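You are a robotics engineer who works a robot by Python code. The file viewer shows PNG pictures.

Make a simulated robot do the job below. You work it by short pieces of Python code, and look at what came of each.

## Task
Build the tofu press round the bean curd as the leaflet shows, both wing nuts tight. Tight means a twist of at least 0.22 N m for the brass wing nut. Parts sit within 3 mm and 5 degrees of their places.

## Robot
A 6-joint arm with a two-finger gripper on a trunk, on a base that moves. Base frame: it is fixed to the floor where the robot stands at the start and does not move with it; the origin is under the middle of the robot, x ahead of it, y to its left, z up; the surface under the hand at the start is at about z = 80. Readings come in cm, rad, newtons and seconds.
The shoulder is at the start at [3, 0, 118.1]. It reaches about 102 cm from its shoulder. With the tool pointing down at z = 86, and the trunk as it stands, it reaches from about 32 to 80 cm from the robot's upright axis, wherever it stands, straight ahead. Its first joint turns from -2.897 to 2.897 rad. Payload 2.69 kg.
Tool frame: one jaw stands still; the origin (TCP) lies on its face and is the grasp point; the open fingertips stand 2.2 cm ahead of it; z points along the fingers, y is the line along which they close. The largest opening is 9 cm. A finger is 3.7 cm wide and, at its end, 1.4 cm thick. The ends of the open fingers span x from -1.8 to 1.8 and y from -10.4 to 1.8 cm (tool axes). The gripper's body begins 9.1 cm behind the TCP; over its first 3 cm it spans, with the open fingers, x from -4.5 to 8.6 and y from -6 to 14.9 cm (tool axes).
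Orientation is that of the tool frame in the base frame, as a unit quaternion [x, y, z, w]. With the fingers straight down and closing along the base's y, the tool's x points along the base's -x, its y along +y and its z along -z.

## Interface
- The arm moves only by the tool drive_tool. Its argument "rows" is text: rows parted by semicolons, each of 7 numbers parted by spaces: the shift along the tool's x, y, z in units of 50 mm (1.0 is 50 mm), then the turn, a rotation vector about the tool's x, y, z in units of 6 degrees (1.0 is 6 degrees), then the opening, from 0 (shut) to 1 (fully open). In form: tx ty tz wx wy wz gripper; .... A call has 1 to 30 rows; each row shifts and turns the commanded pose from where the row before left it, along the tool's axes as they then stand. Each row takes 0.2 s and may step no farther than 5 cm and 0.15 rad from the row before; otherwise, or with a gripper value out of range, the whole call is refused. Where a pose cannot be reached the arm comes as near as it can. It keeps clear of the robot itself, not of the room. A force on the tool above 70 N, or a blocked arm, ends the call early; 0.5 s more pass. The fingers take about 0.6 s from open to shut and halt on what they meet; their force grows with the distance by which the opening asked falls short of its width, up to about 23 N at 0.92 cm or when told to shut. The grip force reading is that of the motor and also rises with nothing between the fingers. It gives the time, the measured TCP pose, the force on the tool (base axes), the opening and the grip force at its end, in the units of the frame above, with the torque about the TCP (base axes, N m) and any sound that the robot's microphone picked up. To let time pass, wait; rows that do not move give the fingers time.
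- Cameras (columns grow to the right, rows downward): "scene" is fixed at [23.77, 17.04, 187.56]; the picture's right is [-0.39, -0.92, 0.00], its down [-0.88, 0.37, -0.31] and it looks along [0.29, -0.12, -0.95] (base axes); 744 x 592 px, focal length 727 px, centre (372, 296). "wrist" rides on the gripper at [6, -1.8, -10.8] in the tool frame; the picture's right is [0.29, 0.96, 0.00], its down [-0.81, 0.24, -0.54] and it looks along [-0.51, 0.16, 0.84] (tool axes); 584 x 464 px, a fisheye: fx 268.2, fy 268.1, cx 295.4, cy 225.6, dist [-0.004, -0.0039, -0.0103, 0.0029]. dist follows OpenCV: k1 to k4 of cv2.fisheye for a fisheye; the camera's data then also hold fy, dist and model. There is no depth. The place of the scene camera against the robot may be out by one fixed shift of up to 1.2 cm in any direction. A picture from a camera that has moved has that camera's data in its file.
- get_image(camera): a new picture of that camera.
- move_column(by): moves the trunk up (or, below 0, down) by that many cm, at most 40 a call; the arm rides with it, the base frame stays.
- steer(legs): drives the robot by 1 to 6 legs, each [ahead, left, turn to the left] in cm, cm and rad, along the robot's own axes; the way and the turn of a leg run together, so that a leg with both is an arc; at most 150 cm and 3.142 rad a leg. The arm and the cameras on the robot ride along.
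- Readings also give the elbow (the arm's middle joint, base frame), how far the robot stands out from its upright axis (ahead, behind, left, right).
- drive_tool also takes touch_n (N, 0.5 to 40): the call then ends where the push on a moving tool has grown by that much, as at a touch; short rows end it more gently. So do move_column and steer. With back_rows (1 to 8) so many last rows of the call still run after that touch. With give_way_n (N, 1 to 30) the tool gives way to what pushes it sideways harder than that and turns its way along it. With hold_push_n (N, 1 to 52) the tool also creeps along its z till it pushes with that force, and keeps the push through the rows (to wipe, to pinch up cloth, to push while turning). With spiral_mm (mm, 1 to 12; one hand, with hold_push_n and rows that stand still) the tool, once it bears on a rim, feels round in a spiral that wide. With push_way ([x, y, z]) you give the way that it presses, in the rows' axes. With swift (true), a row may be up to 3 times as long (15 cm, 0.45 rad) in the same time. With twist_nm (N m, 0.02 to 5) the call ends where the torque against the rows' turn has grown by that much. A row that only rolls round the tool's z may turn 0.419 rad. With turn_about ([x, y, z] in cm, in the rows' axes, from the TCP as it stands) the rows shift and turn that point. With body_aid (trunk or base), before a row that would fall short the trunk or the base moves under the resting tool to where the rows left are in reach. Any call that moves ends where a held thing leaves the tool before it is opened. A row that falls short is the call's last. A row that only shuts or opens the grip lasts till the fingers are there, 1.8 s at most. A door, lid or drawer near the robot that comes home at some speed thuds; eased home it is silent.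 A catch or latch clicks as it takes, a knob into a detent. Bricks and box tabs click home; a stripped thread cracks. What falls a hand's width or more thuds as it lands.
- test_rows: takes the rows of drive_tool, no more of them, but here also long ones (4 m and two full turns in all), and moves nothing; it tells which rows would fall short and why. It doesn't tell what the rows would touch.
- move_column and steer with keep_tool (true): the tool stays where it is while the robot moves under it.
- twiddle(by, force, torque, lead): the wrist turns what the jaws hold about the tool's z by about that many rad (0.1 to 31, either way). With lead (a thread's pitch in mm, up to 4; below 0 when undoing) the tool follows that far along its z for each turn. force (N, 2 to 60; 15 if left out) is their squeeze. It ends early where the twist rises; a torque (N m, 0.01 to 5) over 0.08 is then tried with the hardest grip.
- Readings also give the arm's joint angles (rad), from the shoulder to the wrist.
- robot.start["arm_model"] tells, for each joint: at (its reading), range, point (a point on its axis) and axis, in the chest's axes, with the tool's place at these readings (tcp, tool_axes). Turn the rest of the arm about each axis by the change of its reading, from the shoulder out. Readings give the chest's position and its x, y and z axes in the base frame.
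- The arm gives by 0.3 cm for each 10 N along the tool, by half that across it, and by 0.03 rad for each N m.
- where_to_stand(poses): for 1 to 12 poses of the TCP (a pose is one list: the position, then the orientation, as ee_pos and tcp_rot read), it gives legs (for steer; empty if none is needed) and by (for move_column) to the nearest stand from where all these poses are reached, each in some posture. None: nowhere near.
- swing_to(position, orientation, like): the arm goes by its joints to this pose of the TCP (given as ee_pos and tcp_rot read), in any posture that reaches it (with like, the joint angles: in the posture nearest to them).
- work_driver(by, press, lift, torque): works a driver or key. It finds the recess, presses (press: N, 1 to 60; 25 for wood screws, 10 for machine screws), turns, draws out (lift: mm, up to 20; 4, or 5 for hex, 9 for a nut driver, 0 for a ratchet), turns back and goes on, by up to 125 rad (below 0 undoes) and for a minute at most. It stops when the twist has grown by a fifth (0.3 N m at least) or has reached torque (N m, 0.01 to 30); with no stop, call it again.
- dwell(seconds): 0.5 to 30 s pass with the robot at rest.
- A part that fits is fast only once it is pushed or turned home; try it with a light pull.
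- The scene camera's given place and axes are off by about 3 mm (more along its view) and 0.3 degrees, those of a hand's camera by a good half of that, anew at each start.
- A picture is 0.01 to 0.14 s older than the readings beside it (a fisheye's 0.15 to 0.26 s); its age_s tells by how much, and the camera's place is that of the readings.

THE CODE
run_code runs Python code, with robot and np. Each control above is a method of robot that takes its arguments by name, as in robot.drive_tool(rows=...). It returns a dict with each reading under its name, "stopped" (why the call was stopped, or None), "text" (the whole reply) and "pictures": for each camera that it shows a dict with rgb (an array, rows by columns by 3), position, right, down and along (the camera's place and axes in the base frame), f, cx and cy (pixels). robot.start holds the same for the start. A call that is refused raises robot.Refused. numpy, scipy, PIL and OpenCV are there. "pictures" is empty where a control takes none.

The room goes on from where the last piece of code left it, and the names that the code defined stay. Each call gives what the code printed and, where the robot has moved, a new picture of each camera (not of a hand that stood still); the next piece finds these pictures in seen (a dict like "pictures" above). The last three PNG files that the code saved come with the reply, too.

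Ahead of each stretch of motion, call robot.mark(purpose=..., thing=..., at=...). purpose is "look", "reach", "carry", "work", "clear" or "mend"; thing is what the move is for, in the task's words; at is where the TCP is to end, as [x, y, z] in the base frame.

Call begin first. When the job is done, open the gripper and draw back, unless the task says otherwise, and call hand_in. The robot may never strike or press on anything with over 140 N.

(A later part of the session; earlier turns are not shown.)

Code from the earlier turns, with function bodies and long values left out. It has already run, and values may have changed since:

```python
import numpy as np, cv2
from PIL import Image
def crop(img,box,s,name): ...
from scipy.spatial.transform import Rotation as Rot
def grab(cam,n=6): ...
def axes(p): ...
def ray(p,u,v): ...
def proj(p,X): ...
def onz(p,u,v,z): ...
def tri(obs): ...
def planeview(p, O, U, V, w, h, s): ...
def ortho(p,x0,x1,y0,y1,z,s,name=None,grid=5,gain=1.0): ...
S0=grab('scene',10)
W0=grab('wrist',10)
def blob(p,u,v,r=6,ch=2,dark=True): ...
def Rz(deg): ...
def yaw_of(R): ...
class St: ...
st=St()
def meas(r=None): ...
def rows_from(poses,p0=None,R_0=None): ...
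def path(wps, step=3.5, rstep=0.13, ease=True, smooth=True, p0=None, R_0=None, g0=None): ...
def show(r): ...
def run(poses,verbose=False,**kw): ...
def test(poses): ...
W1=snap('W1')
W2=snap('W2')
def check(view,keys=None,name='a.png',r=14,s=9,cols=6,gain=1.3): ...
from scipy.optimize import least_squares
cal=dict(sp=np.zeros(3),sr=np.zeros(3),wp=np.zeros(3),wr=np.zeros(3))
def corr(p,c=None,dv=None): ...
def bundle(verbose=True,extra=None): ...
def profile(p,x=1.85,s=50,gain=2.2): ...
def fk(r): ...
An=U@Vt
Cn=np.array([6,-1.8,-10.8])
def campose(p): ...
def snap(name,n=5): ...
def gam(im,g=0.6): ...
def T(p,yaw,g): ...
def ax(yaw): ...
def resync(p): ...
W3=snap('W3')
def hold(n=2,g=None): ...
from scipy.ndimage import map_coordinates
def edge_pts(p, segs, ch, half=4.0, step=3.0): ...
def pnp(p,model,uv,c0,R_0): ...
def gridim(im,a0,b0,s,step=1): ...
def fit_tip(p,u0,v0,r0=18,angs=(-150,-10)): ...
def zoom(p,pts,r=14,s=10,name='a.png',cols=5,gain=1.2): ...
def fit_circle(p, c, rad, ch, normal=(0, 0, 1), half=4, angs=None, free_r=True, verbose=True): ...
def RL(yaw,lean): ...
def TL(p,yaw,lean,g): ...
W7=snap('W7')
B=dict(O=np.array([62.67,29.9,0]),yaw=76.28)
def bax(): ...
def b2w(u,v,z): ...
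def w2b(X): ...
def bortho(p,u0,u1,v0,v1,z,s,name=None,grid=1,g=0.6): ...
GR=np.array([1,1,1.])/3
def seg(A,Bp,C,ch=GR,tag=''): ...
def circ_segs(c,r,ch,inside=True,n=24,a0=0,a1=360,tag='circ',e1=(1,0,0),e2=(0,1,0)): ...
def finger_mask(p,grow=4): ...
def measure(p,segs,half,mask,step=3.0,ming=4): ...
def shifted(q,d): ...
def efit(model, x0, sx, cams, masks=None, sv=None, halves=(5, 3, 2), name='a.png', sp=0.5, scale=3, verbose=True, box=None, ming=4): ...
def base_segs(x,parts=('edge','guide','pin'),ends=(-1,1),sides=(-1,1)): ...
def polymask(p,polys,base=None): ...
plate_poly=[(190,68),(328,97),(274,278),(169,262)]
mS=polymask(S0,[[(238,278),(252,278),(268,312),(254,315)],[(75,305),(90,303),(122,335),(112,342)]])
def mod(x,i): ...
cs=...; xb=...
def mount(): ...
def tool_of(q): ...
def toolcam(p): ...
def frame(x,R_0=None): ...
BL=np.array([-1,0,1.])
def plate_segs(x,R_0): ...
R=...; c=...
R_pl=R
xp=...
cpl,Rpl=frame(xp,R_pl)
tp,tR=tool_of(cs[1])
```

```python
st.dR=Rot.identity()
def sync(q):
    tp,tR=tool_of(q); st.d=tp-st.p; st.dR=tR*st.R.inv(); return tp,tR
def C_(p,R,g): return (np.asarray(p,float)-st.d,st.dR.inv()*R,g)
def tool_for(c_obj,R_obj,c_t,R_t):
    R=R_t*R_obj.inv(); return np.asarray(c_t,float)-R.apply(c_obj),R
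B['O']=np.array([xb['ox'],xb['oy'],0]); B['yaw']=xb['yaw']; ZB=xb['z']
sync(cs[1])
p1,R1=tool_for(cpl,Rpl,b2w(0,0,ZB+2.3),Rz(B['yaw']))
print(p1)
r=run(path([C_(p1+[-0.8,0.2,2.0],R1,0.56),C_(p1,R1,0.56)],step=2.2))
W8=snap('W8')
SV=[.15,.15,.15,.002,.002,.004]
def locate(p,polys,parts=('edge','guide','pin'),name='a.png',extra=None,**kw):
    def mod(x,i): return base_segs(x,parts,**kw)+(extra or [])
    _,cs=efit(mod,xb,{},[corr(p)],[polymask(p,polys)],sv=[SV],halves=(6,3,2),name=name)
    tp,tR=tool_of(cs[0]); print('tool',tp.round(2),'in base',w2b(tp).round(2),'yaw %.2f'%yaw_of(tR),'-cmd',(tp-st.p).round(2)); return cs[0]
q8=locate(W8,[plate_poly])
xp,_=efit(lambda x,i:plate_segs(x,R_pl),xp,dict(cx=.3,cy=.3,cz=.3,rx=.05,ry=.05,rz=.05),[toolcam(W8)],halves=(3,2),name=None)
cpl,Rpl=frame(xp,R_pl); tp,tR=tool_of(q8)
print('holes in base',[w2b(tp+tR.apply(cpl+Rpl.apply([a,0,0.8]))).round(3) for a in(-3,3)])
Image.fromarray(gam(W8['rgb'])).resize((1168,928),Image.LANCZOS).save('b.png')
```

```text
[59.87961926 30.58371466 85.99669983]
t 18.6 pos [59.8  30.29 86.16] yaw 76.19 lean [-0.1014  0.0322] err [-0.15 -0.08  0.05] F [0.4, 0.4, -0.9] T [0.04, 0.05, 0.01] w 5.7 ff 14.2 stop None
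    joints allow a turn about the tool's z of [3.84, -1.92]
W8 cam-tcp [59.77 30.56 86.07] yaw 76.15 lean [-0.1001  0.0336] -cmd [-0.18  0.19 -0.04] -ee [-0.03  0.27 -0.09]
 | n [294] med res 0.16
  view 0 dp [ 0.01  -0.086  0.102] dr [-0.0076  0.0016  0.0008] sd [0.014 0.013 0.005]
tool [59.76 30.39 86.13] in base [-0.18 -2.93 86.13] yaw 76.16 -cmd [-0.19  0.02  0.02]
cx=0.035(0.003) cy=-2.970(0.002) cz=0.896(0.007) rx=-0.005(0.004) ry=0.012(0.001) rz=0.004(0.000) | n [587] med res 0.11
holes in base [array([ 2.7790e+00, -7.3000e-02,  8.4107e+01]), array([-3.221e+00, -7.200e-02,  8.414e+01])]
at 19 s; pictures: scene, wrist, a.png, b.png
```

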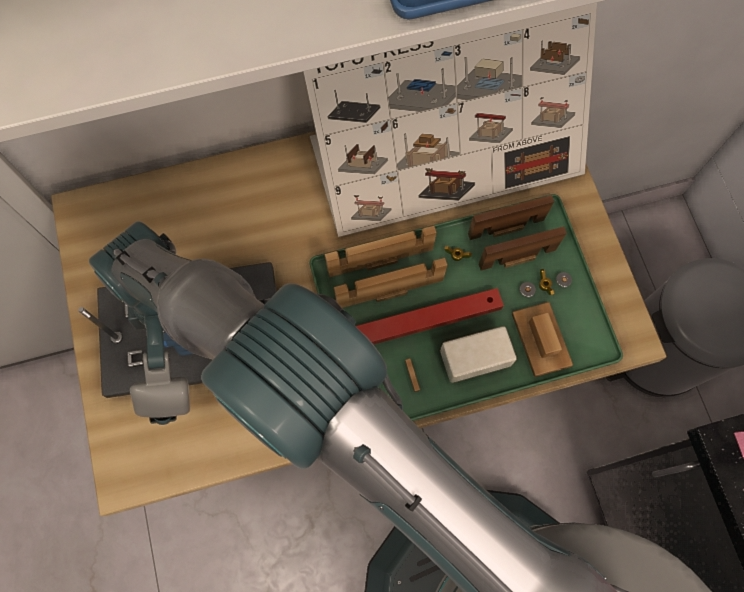

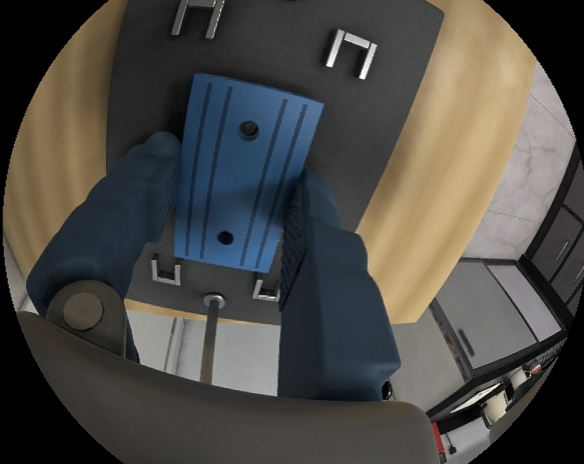

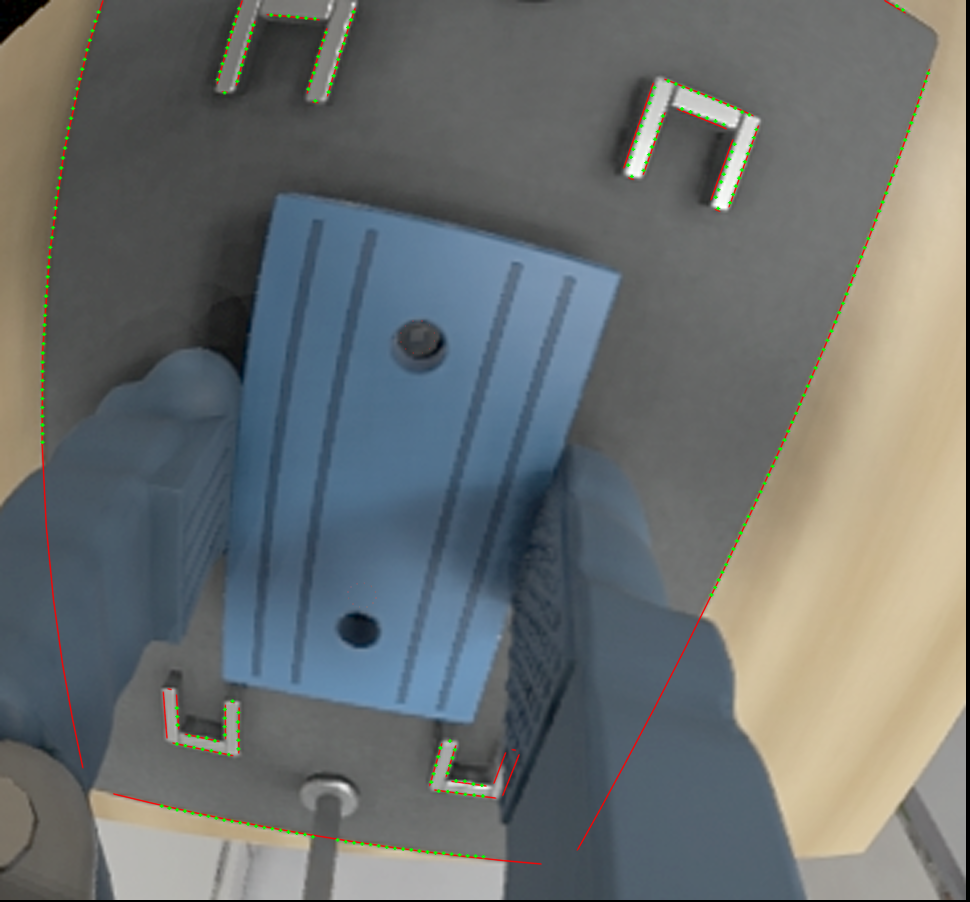

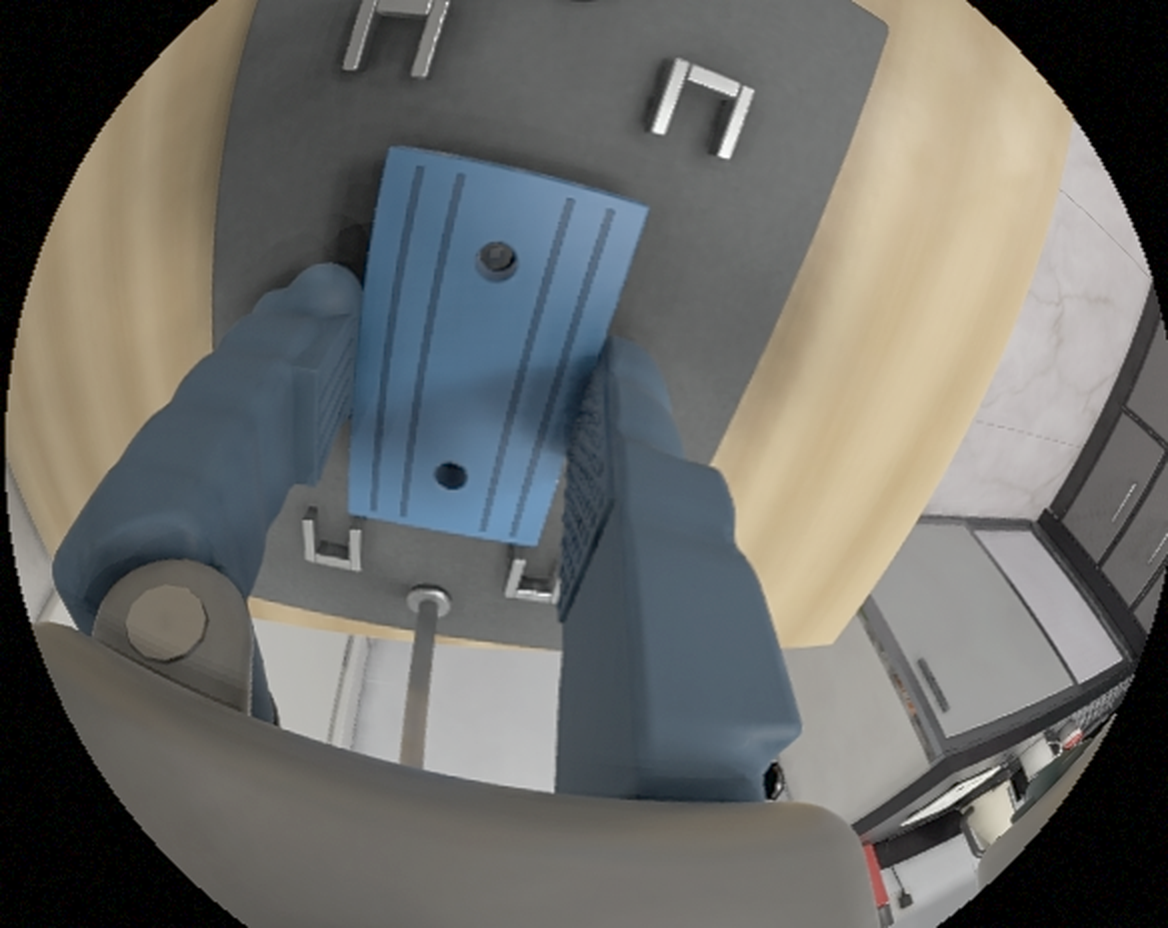

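```python
xb,cs=efit(mod,xb,dict(ox=.3,oy=.3,z=.3,yaw=.5,L=.1,W=.1,gh=.3,gv=.1,gi=.1,go=.1,u0=.1,u1=.1,ui=.1,ph=.2,pr=.05),[corr(S0),corr(W7),corr(W8)],[mS,polymask(W7,[plate_poly]),polymask(W8,[plate_poly])],sv=[None,[.1,.1,.1,.003,.003,.003],[.1,.1,.1,.003,.003,.003]],halves=(4,2.5,2))
B['O']=np.array([xb['ox'],xb['oy'],0]); B['yaw']=xb['yaw']; ZB=xb['z']
q8=cs[2]; tp,tR=tool_of(q8); print(tp,tp-st.p)
print('holes in base',[w2b(tp+tR.apply(cpl+Rpl.apply([a,0,0.8]))).round(3) for a in(-3,3)])
print(proj(q8,b2w(-3,0,ZB+0.8)))
zoom(W8,[proj(q8,b2w(-3,0,ZB+0.8))],s=20,cols=1,gain=3.5,name='b.png')
```

```text
ox=62.662(0.028) oy=29.862(0.016) z=82.454(0.079) yaw=76.119(0.055) L=13.462(0.024) W=8.463(0.014) gh=0.937(0.019) gv=3.796(0.007) gi=0.695(0.005) go=1.058(0.004) u0=7.018(0.016) u1=9.072(0.015) ui=8.613(0.015) ph=0.848(0.047) pr=0.315(0.015) | n [168, 178, 295] med res 0.11
  view 1 dp [-0.145  0.071 -0.089] dr [ 0.002   0.0023 -0.0002] sd [0.041 0.038 0.065]
  view 2 dp [ 0.041 -0.094  0.06 ] dr [-0.007   0.0024  0.0008] sd [0.031 0.025 0.065]
[59.78321447 30.38704016 86.08884563] [-0.17114966  0.02044621 -0.01867073]
holes in base [array([ 2.7830e+00, -6.8000e-02,  8.4068e+01]), array([-3.2170e+00, -6.5000e-02,  8.4098e+01])]
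[247.45679378 126.62249908]
at 19 s; pictures: a.png, b.png
```

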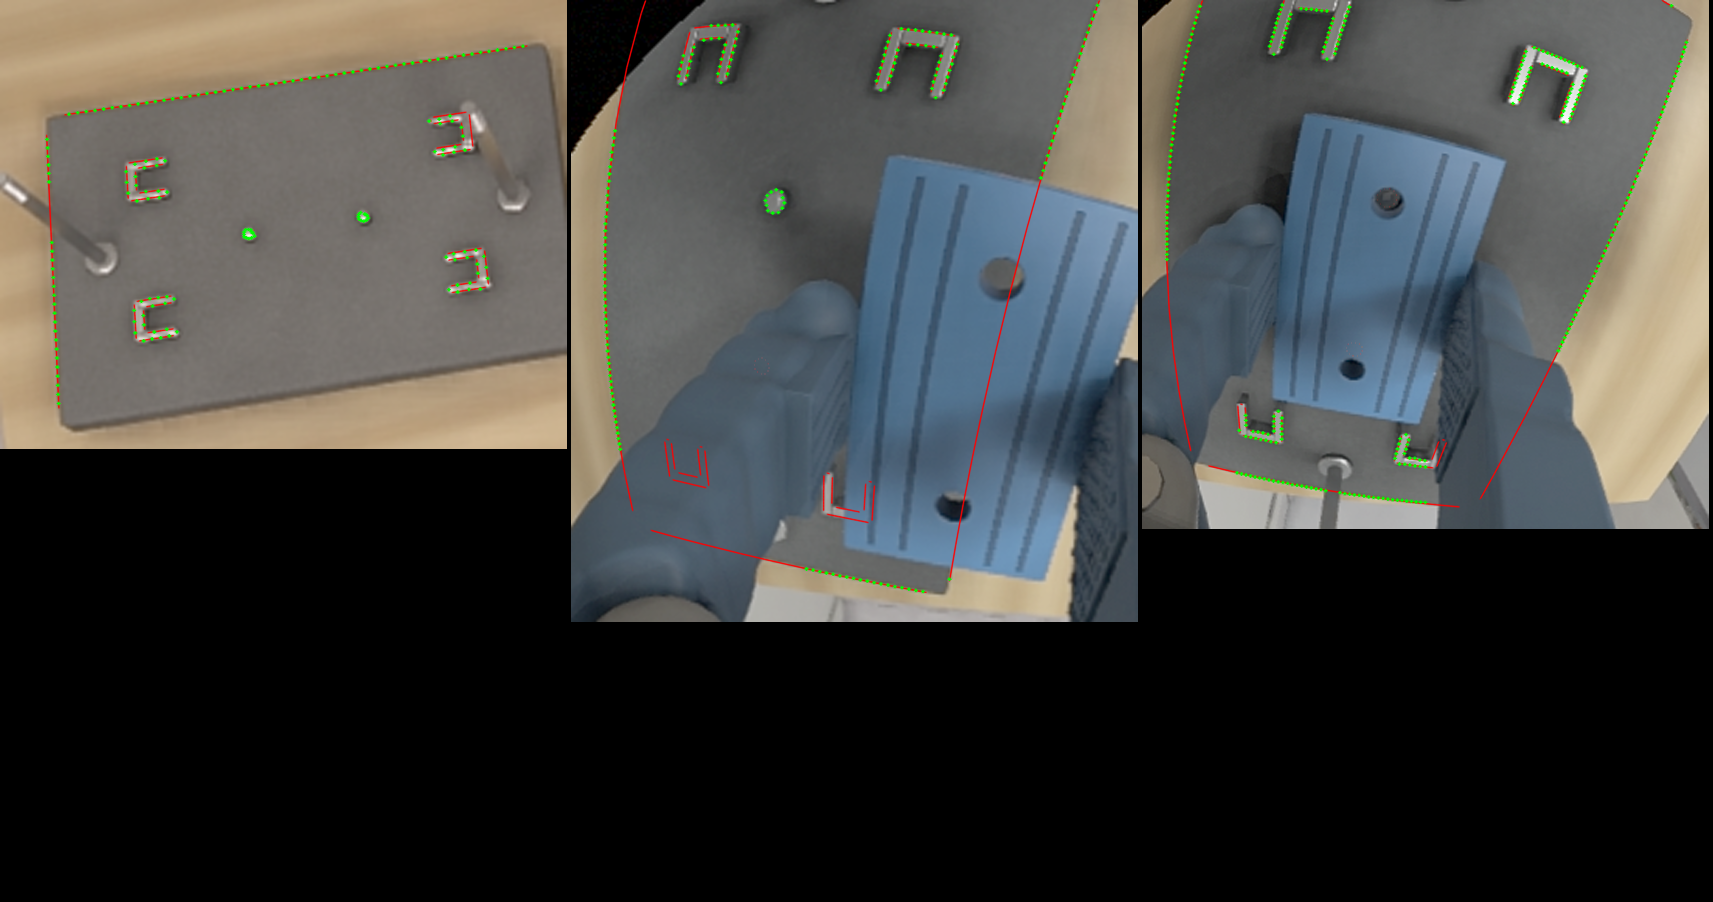

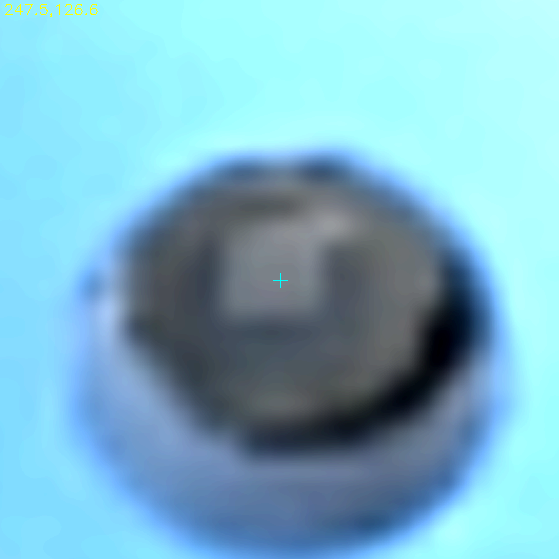

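```python
sync(q8)
pa,Ra=tool_for(cpl,Rpl,b2w(0,0,ZB+1.95),Rz(B['yaw'])); pb,_=tool_for(cpl,Rpl,b2w(0,0,ZB+0.85),Rz(B['yaw']))
r=run([C_(pa,Ra,0.56)]+[C_(pa+(pb-pa)*k/5,Ra,0.56) for k in range(1,6)],touch_n=4)
W9=snap('W9')
q9=locate(W9,[plate_poly])
xp,_=efit(lambda x,i:plate_segs(x,R_pl),xp,dict(cx=.3,cy=.3,cz=.3,rx=.05,ry=.05,rz=.05),[toolcam(W9)],halves=(3,2),name=None)
cpl,Rpl=frame(xp,R_pl); tp,tR=tool_of(q9)
print('holes in base',[(w2b(tp+tR.apply(cpl+Rpl.apply([a,0,0.8])))-[0,0,ZB]).round(3) for a in(-3,3)])
crop(gam(W9['rgb']),(130,50,360,300),4,'b.png')
```

```text
t 20.1 pos [59.81 30.41 85.1 ] yaw 76.05 lean [-0.091   0.0354] err [-0.25 -0.14  0.59] F [1.4, -2.9, -1.4] T [-0.01, 0.04, -0.04] w 5.7 ff 14.3 stop stopped in row 5: the force on the tool changed by as much as was asked; the commanded pose now lies on the row's line, as far along as the tool got
    joints allow a turn about the tool's z of [3.84, -1.92]
    stopped in row 5 the force on the tool changed by as much as was asked; the commanded pose now lies on the row's line, as far along as the tool got
t: 20.1
ee_pos: [59.81, 30.41, 85.1]
tcp_rot: [-0.615, 0.787, 0.042, -0.025]
force: [1.4, -2.9, -1.4]
ft_torque: [-0.01, 0.04, -0.04]
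grip_width: 5.7
finger_force: 14.3
joint angles: [-0.466, 1.068, 0.0, 1.335, 0.101, 0.803, -0.935]
elbow: [36.07, 16.43, 134.07]
joints allow a turn about the tool's z of: [3.84, -1.92]
trunk travel left (down, up): [-25.0, 29.0]
robot x, y, heading: [-0.33, -0.69, -0.002]
stands out: [68.1, 27.0, 39.2, 27.0]
chest position: [0.43, 0.24, 118.17]
chest axes: [[1.0, 0.0, -0.0039], [0.0, 1.0, -0.0015], [0.0039, 0.0015, 1.0]]
stopped in row 5: the force on the tool changed by as much as was asked; the commanded pose now lies on the row's line, as far along as the tool got
W9 cam-tcp [59.97 30.55 85.18] yaw 76.06 lean [-0.0909  0.0369] -cmd [0.16 0.14 0.08] -ee [0.16 0.14 0.08]
 | n [283] med res 0.14
  view 0 dp [-0.124  0.08  -0.13 ] dr [-0.0005  0.0002  0.0019] sd [0.013 0.013 0.005]
tool [59.83 30.62 85.05] in base [ 6.000e-02 -2.930e+00  8.505e+01] yaw 76.17 -cmd [ 0.02  0.21 -0.05]
cx=0.033(0.003) cy=-2.973(0.002) cz=0.897(0.007) rx=-0.005(0.004) ry=0.013(0.001) rz=0.004(0.000) | n [587] med res 0.11
holes in base [array([ 3.047, -0.052,  0.629]), array([-2.953, -0.056,  0.592])]
at 20 s; pictures: scene, wrist, a.png, b.png
```

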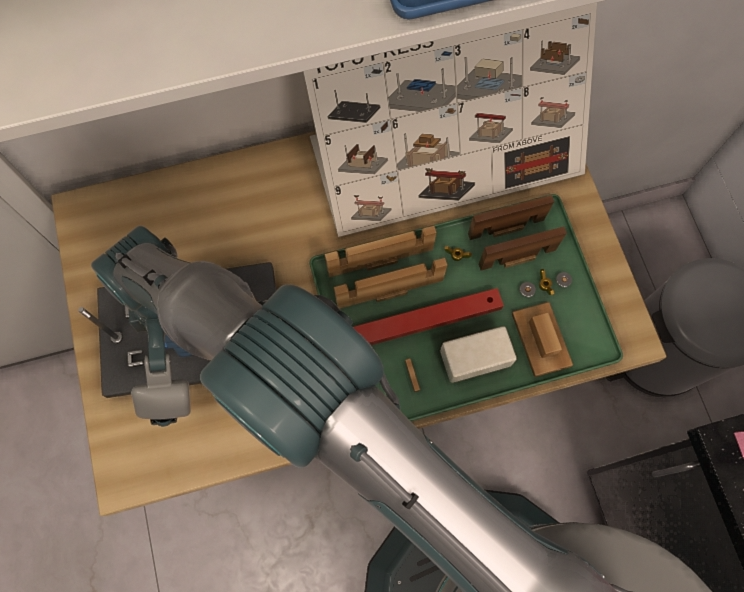

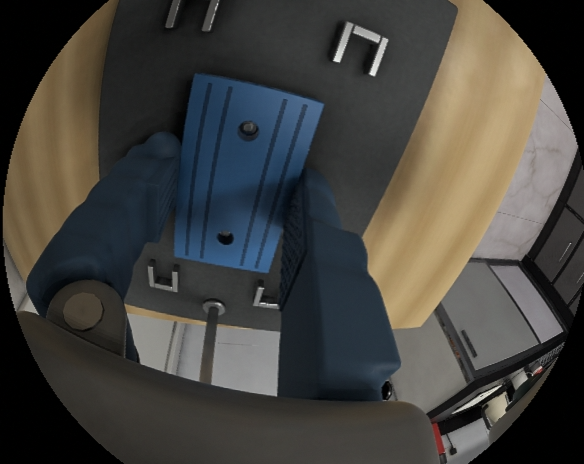

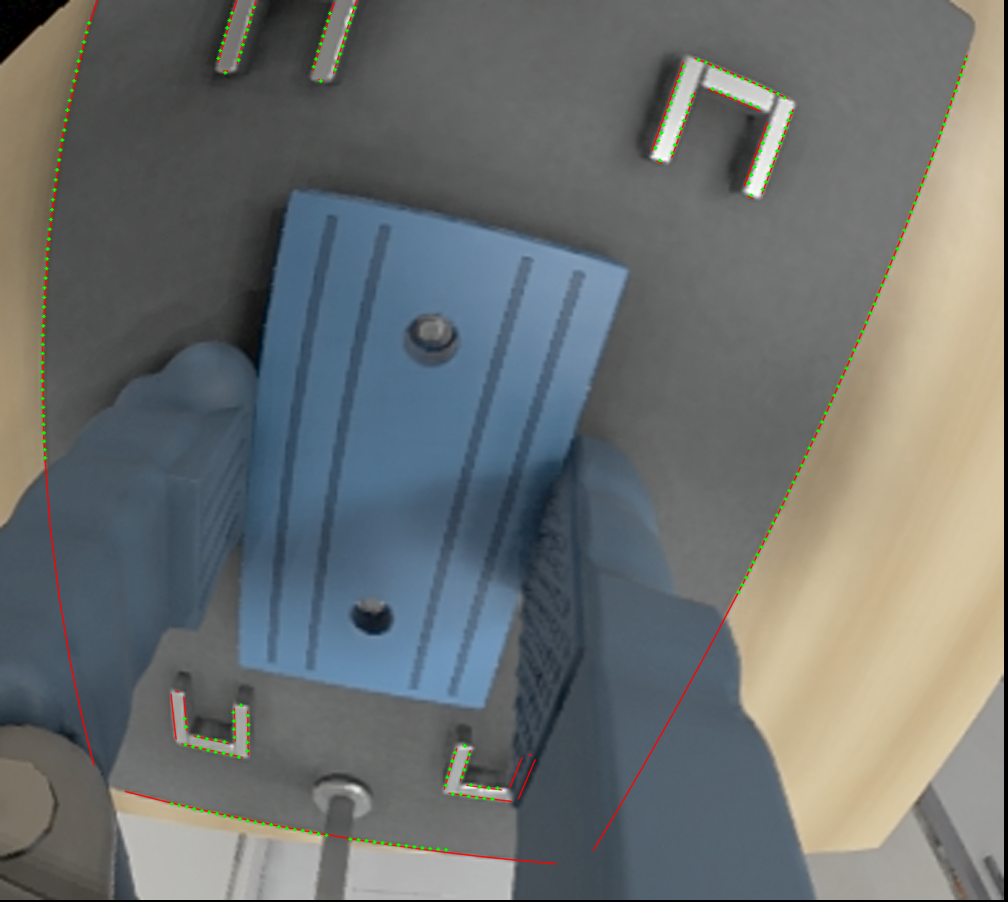

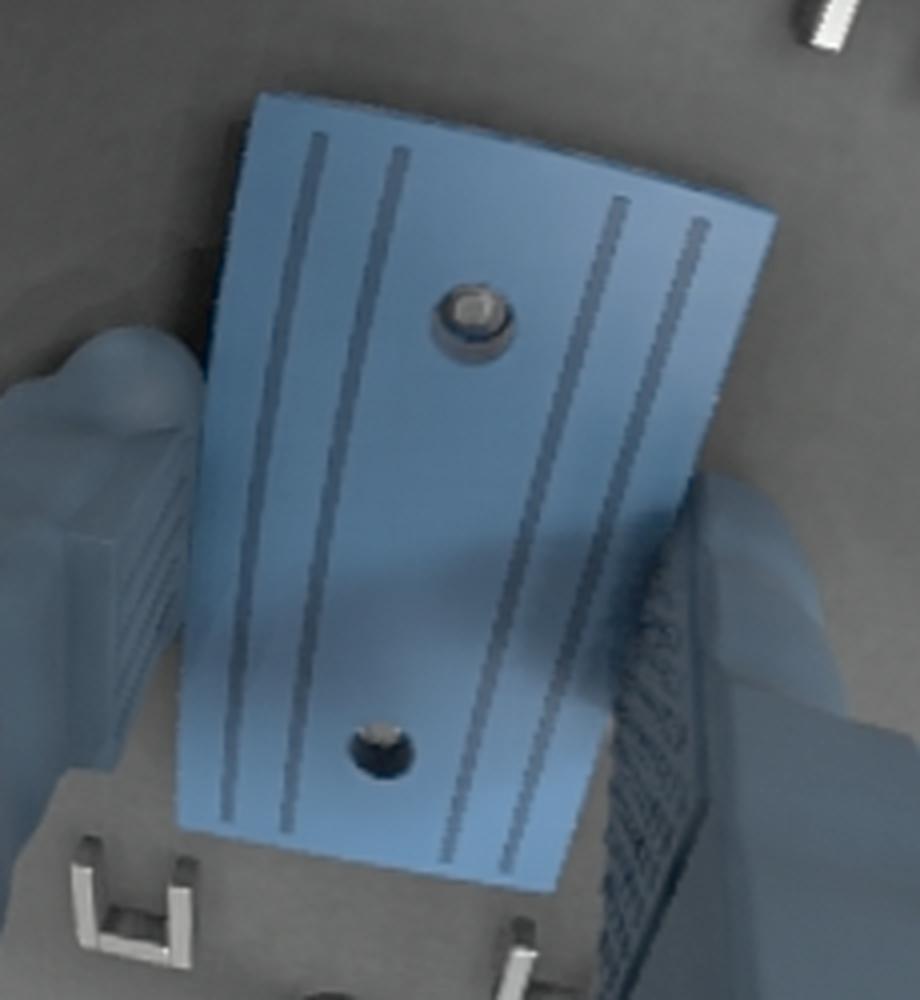

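```python
import re
st.R=C_(pa,Ra,0.56)[1]; cA=C_(pa,Ra,0.56)[0]; st.p=np.array([cA[0],cA[1],st.p[2]])
def run(poses,verbose=False,**kw):
    r=None
    for i in range(0,len(poses),30):
        ch=poses[i:i+30]; p0,R_0,g0=st.p,st.R,st.g
        r=robot.drive_tool(rows=rows_from(ch),**kw); st.last=r
        st.p,st.R,st.g=np.asarray(ch[-1][0],float),ch[-1][1],ch[-1][2]
        if r['stopped']:
            m=re.search(r'row (\d+)',r['stopped']); k=int(m.group(1))-1 if m else len(ch)-1
            pm,Rm=meas(r); st.g=ch[k][2]
            if "row's line" in r['stopped']:
                a=p0 if k==0 else ch[k-1][0]; b=np.asarray(ch[k][0]); e=b-a
                st.p=a+e*((pm-a)@e)/(e@e) if e@e>1e-8 else b; st.R=ch[k][1]
            elif 'measured one' in r['stopped']: st.p,st.R=pm,Rm
            else: print(r['text']); st.p,st.R=pm,Rm
        show(r)
        if verbose: print(r['text'])
        if r['stopped']: break
    return r
U,V=bax()
p0=st.p.copy()
r=run([(p0-0.06*U+0.06*V+[0,0,-0.1*k],st.R,0.56) for k in range(1,7)],touch_n=5)
W10=snap('W10')
q10=locate(W10,[plate_poly])
xp,_=efit(lambda x,i:plate_segs(x,R_pl),xp,dict(cx=.3,cy=.3,cz=.3,rx=.05,ry=.05,rz=.05),[toolcam(W10)],halves=(3,2),name=None)
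cpl,Rpl=frame(xp,R_pl); tp,tR=tool_of(q10)
print('holes in base',[(w2b(tp+tR.apply(cpl+Rpl.apply([a,0,0.8])))-[0,0,ZB]).round(3) for a in(-3,3)])
```

```text
t 21.6 pos [59.95 30.47 85.06] yaw 76.04 lean [-0.0898  0.0338] err [-0.15 -0.01  0.  ] F [-0.7, -1.3, 0.5] T [-0.03, -0.02, -0.02] w 5.7 ff 14.1 stop stopped in row 5: the force on the tool changed by as much as was asked; the commanded pose now lies on the row's line, as far along as the tool got
    joints allow a turn about the tool's z of [3.84, -1.92]
    stopped in row 5 the force on the tool changed by as much as was asked; the commanded pose now lies on the row's line, as far along as the tool got
W10 cam-tcp [59.94 30.62 85.1 ] yaw 76.15 lean [-0.0902  0.035 ] -cmd [-0.16  0.14  0.04] -ee [-0.01  0.15  0.04]
 | n [283] med res 0.12
  view 0 dp [ 0.021 -0.028 -0.161] dr [ 0.0007  0.0006 -0.0001] sd [0.012 0.012 0.005]
tool [59.95 30.6  84.94] in base [ 7.000e-02 -2.810e+00  8.494e+01] yaw 76.15 -cmd [-0.15  0.12 -0.12]
cx=0.032(0.003) cy=-2.969(0.002) cz=0.898(0.007) rx=-0.005(0.004) ry=0.013(0.001) rz=0.004(0.000) | n [587] med res 0.11
holes in base [array([3.053, 0.067, 0.523]), array([-2.947,  0.062,  0.489])]
at 22 s; pictures: scene, wrist, a.png
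```

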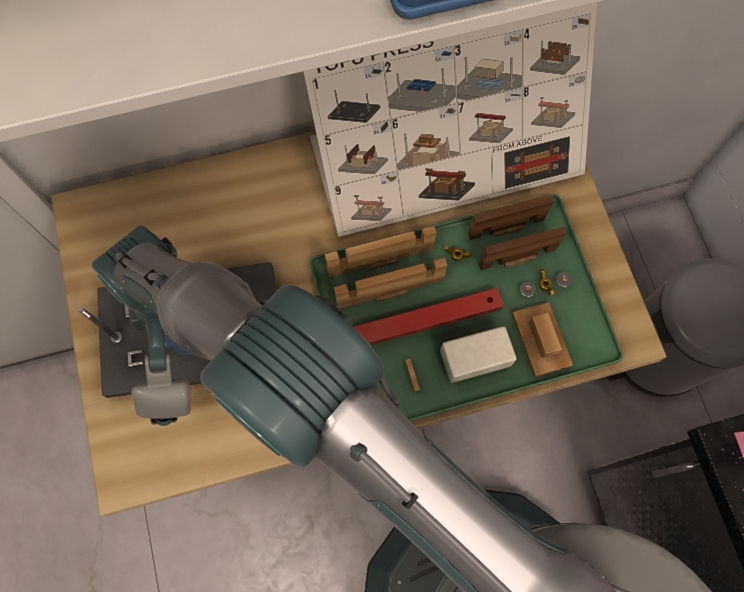

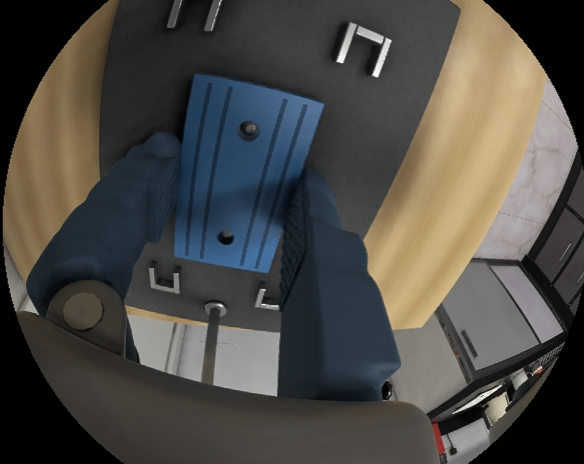

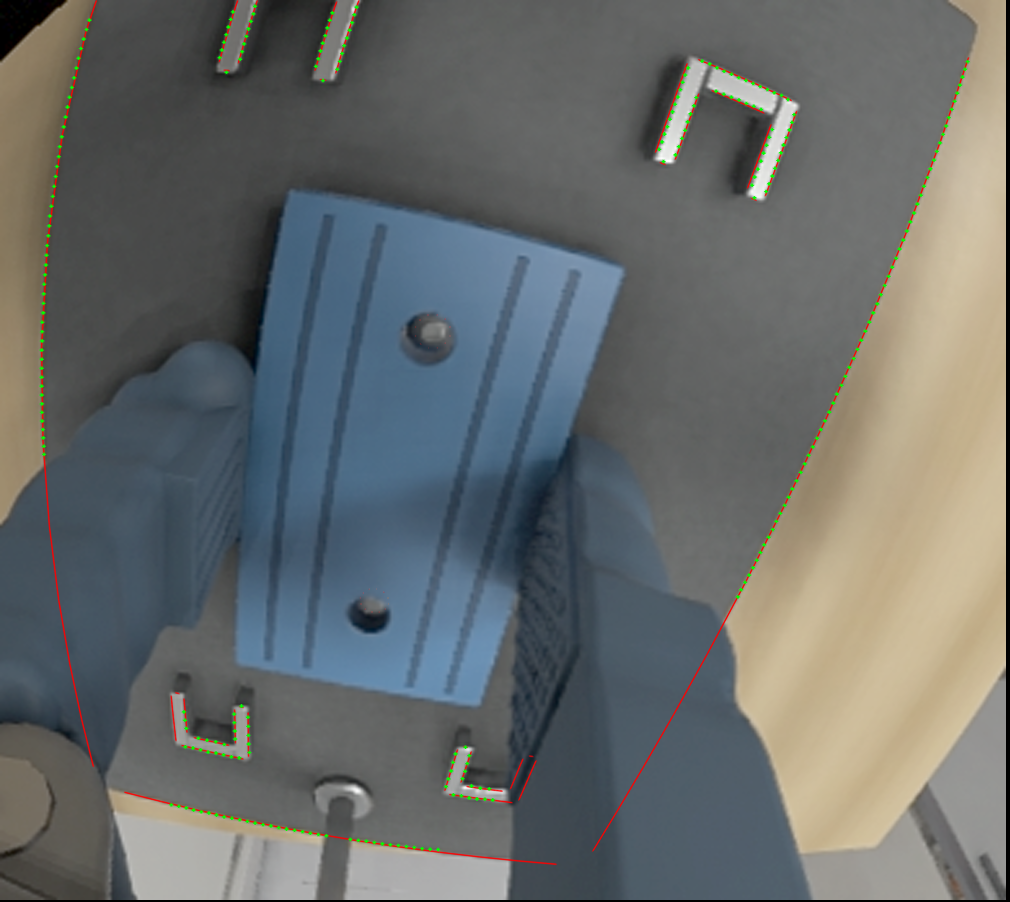

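```python
robot.mark(purpose='clear',thing='blue drain plate',at=[57.5,31.2,90])
p0=st.p.copy(); Rr=st.R
r=run([(p0+[0,0,0.05],Rr,0.66),(p0-0.1*V+[0,0,0.05],Rr,0.71),(p0-0.25*V+[0,0,0.1],Rr,0.74),(p0-0.3*V+[0,0,0.6],Rr,0.76)]+path([(p0-0.4*V+[0,0,2.5],Rr,0.78),(p0-1.5*V+[0,0,5.5],RL(B['yaw'],3),0.78)],step=2,p0=p0-0.3*V+[0,0,0.6],g0=0.76))
W11=snap('W11')
def plate_poly_in(p,z=0.8,m=0.5):
    q=corr(p); return [proj(q,b2w(a*(5.1+m),b*(2.9+m),ZB+z)) for a,b in[(-1,-1),(-1,0),(-1,1),(0,1),(1,1),(1,0),(1,-1),(0,-1)]]
q11=locate(W11,[plate_poly_in(W11)])
R_pw=Rz(B['yaw']); xw=dict(xp); xw.update(zip(['cx','cy','cz'],b2w(0,0,ZB+0.8))); xw.update(rx=0,ry=0,rz=0)
xw,_=efit(lambda x,i:plate_segs(x,R_pw),xw,dict(cx=.3,cy=.3,cz=.3,rx=.05,ry=.05,rz=.05),[q11],halves=(4,2,2),name='b.png')
print(w2b(frame(xw)[0])-[0,0,ZB])
```

```text
t 24.0 pos [58.57 30.77 90.31] yaw 76.20 lean [-0.0479  0.0158] err [-0.08 -0.07 -0.25] F [-0.7, 0.0, 0.0] T [0.01, -0.02, 0.01] w 6.98 ff 0.1 stop None
    joints allow a turn about the tool's z of [3.84, -2.094]
W11 cam-tcp [58.74 30.93 90.49] yaw 76.07 lean [-0.0483  0.014 ] -cmd [ 0.09  0.08 -0.07] -ee [0.17 0.16 0.18]
 | n [275] med res 0.08
  view 0 dp [-0.246  0.041 -0.221] dr [-0.0003  0.001   0.0007] sd [0.022 0.018 0.009]
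tool [58.48 30.96 90.26] in base [ 7.000e-02 -4.330e+00  9.026e+01] yaw 76.11 -cmd [-0.17  0.12 -0.3 ]
cx=62.743(0.003) cy=29.899(0.006) cz=83.616(0.019) rx=-0.006(0.003) ry=0.005(0.007) rz=-0.001(0.001) | n [497] med res 0.11
[0.0557031  0.06955442 1.16157898]
at 24 s; pictures: scene, wrist, a.png, b.png
```

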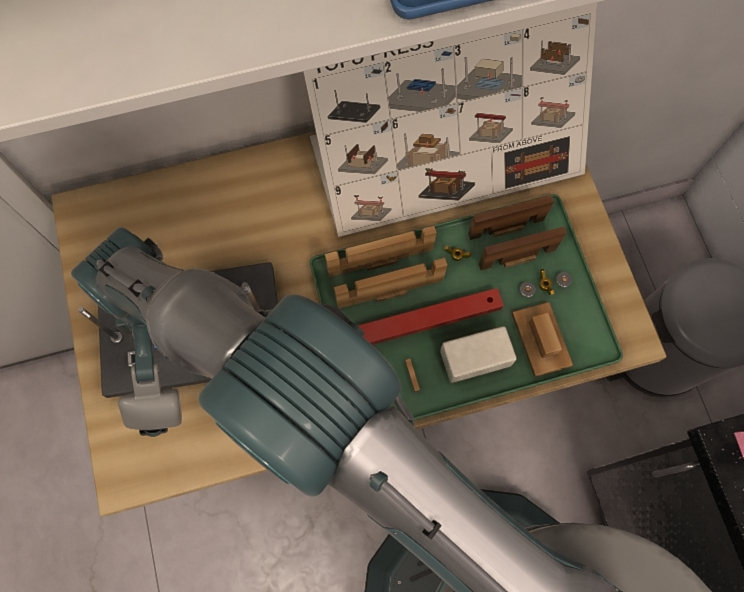

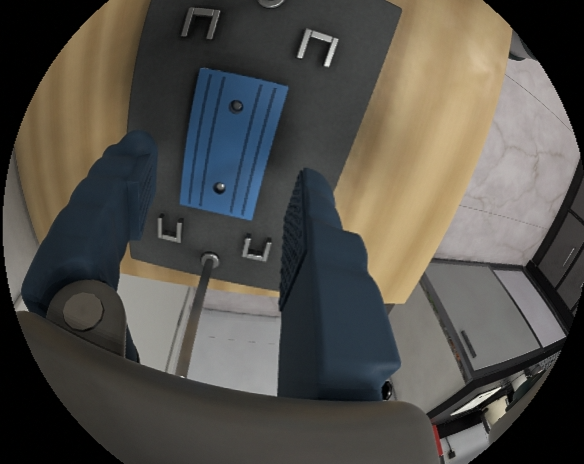

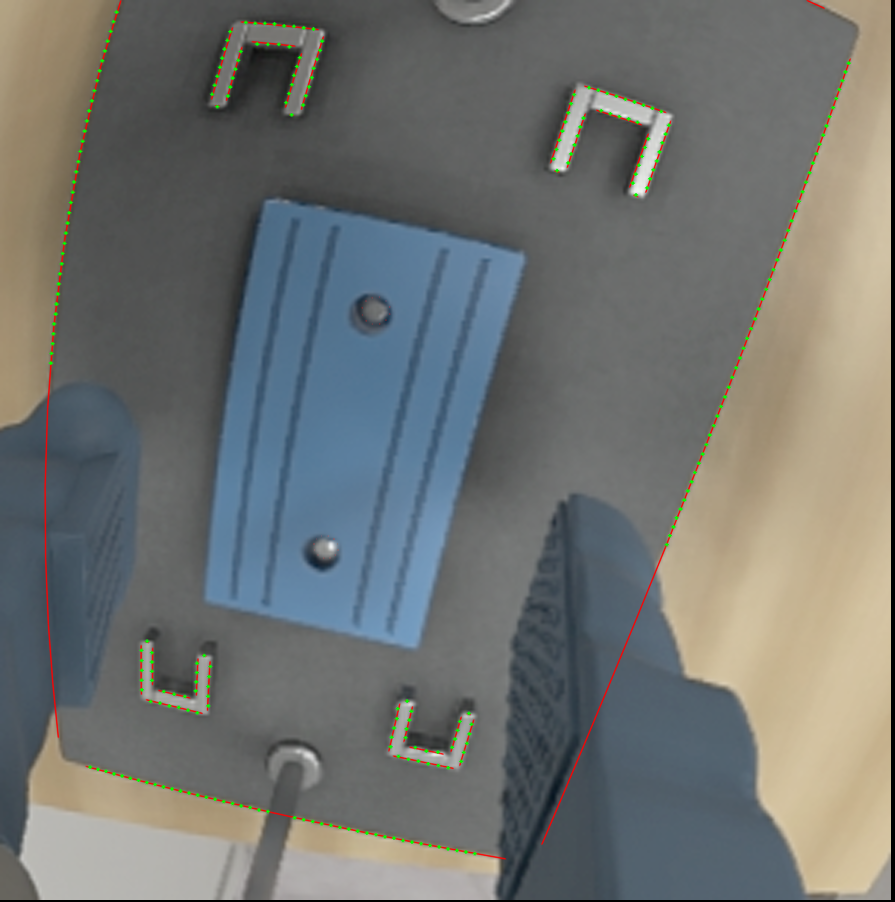

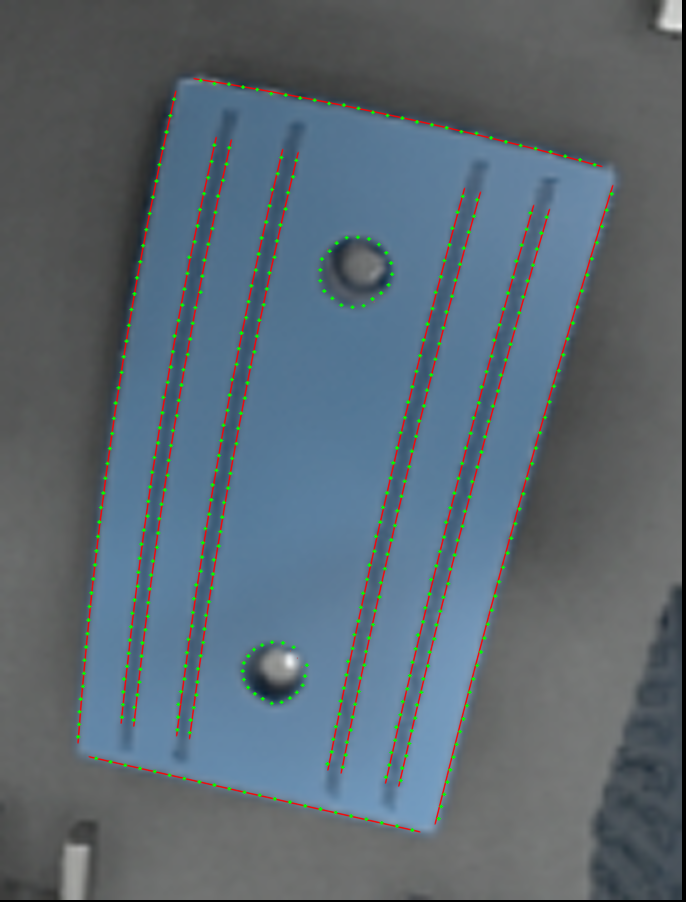

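```python
def vview(p,A,Bp,z0,z1,s=120,g=0.5,lo=0,k=1.0):
    A=np.array(A,float);Bp=np.array(Bp,float); L=np.linalg.norm(Bp-A); e=(Bp-A)/L
    im=gam(planeview(p,[A[0],A[1],z1],e,[0,0,-1],L,z1-z0,s),g); im=np.clip((im.astype(float)-lo)*k,0,255).astype(np.uint8); ov=im.copy()
    st_=0.2 if s>=100 else (0.5 if s>=50 else 1)
    for z in np.arange(np.ceil(z0/st_)*st_,z1,st_):
        r=int((z1-z)*s); cv2.line(ov,(0,r),(im.shape[1],r),(0,255,255),1); cv2.putText(im,'%.1f'%z,(2,r-2),0,0.42,(255,255,0),1)
    return cv2.addWeighted(im,0.8,ov,0.2,0)
a=vview(q11,b2w(7.0,5.6,0),b2w(7.0,-5.6,0),81.8,84.0,130,lo=60,k=2)
b=vview(cs[1],b2w(-10,2.72,0),b2w(1.2,2.72,0),81.8,84.0,130,lo=60,k=2)
c=vview(q10,b2w(7.0,5.6,0),b2w(7.0,-5.6,0),81.8,84.0,130,lo=60,k=2)
n=min(a.shape[1],b.shape[1],c.shape[1]); Image.fromarray(np.vstack([a[:,:n],b[:,:n],c[:,:n]])).save('a.png')
# thickness via far hole in W7
t=toolcam(W7); tiles=[]
for h in(0.6,0.8,1.0,1.2):
    O=cpl+Rpl.apply([-3,0,h]); e1=Rpl.apply([0,1,0]); e2=Rpl.apply([-1,0,0])
    im=gam(planeview(t,O-e1*1.0-e2*1.4,e1,e2,2,2.4,160),0.5).copy(); cv2.circle(im,(160,224),int(.47*160),(255,0,0),1); tiles.append(im)
Image.fromarray(np.hstack(tiles)).save('b.png')
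```

```text
at 24 s; pictures: a.png, b.png
```

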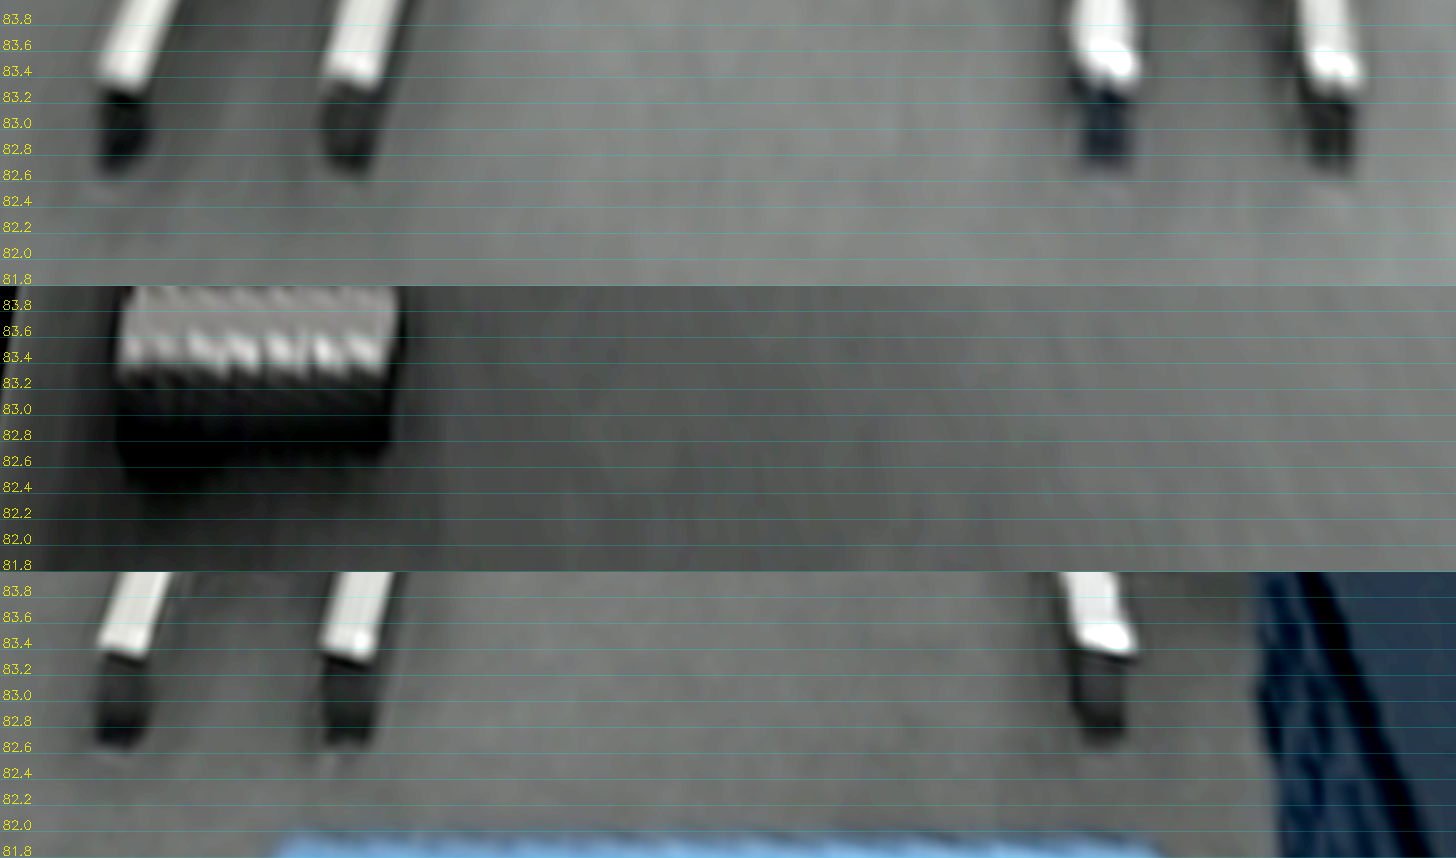

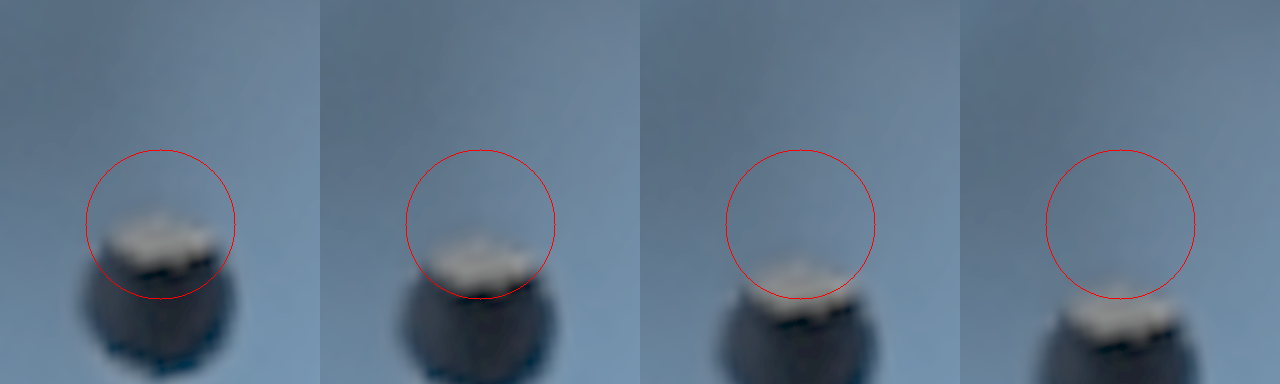

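```python
ZT=82.8
def box_sil(c,R,h,r,cam,ch,trim=0.3,skip_bottom=False):
    c=np.asarray(c,float); Cc=R.inv().apply(cam['position']-c); hi=np.array(h)-r; S=[]
    for k in range(3):
        i,j=[a for a in range(3) if a!=k]
        for si in(-1,1):
            for sj in(-1,1):
                vi=si*Cc[i]>h[i]; vj=sj*Cc[j]>h[j]
                A=np.zeros(3); A[i]=si*hi[i]; A[j]=sj*hi[j]
                d=Cc-A; d[k]=0; n=np.zeros(3); n[i]=-d[j]; n[j]=d[i]; n/=np.linalg.norm(n)
                if n[i]*si+n[j]*sj<0: n=-n
                A=A+r*n; Bp=A.copy(); A[k]=-hi[k]+trim; Bp[k]=hi[k]-trim
                ok=vi!=vj
                S.append(seg(c+R.apply(A),c+R.apply(Bp),c+R.apply((A+Bp)/2-n),ch if ok else (0,0,0),'sil'))
    return S
def Rw(yaw): return Rot.from_euler('z',yaw,degrees=True)
ZF=80.15
camsC=[corr(S0),corr(W0),corr(W1),corr(W2),corr(W3)]
def curd_mod(x,i,cams): return box_sil([x['cx'],x['cy'],x['z0']+x['H']/2],Rw(x['yaw']),[x['L'],x['W'],x['H']/2],x['r'],cams[i],(0.5,0,0.5))
xc=dict(cx=41.7,cy=-8.3,z0=ZF,H=4.2,L=4.9,W=2.7,yaw=83,r=0.4)
sv1=[.1,.1,.1,.002,.002,.002]
xc,_=efit(lambda x,i:curd_mod(x,i,camsC),xc,dict(cx=.5,cy=.5,z0=.1,H=.5,L=.3,W=.3,yaw=2,r=.1),camsC,sv=[None,sv1,sv1,sv1,sv1],halves=(7,5,3,2),ming=10)
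ortho(corr(W1),34,50,-24,0,xc['z0']+xc['H'],50,'b.png',grid=1,gain=1.1)
```

```text
cx=41.791(0.017) cy=-8.249(0.024) z0=80.237(0.075) H=4.665(0.107) L=4.877(0.025) W=2.679(0.015) yaw=82.770(0.126) r=0.322(0.051) | n [58, 50, 75, 40, 40] med res 0.06
  view 1 dp [0.013 0.014 0.08 ] dr [ 0.0006 -0.0002 -0.0004] sd [0.066 0.075 0.084]
  view 2 dp [ 0.057 -0.034 -0.022] dr [-0.0004 -0.0006 -0.0003] sd [0.052 0.058 0.069]
  view 3 dp [ 0.018  0.026 -0.148] dr [ 0.0006 -0.      0.0002] sd [0.04  0.045 0.068]
  view 4 dp [-0.032 -0.036  0.016] dr [-0.0002  0.0001 -0.0002] sd [0.036 0.037 0.071]
at 24 s; pictures: a.png, b.png
```

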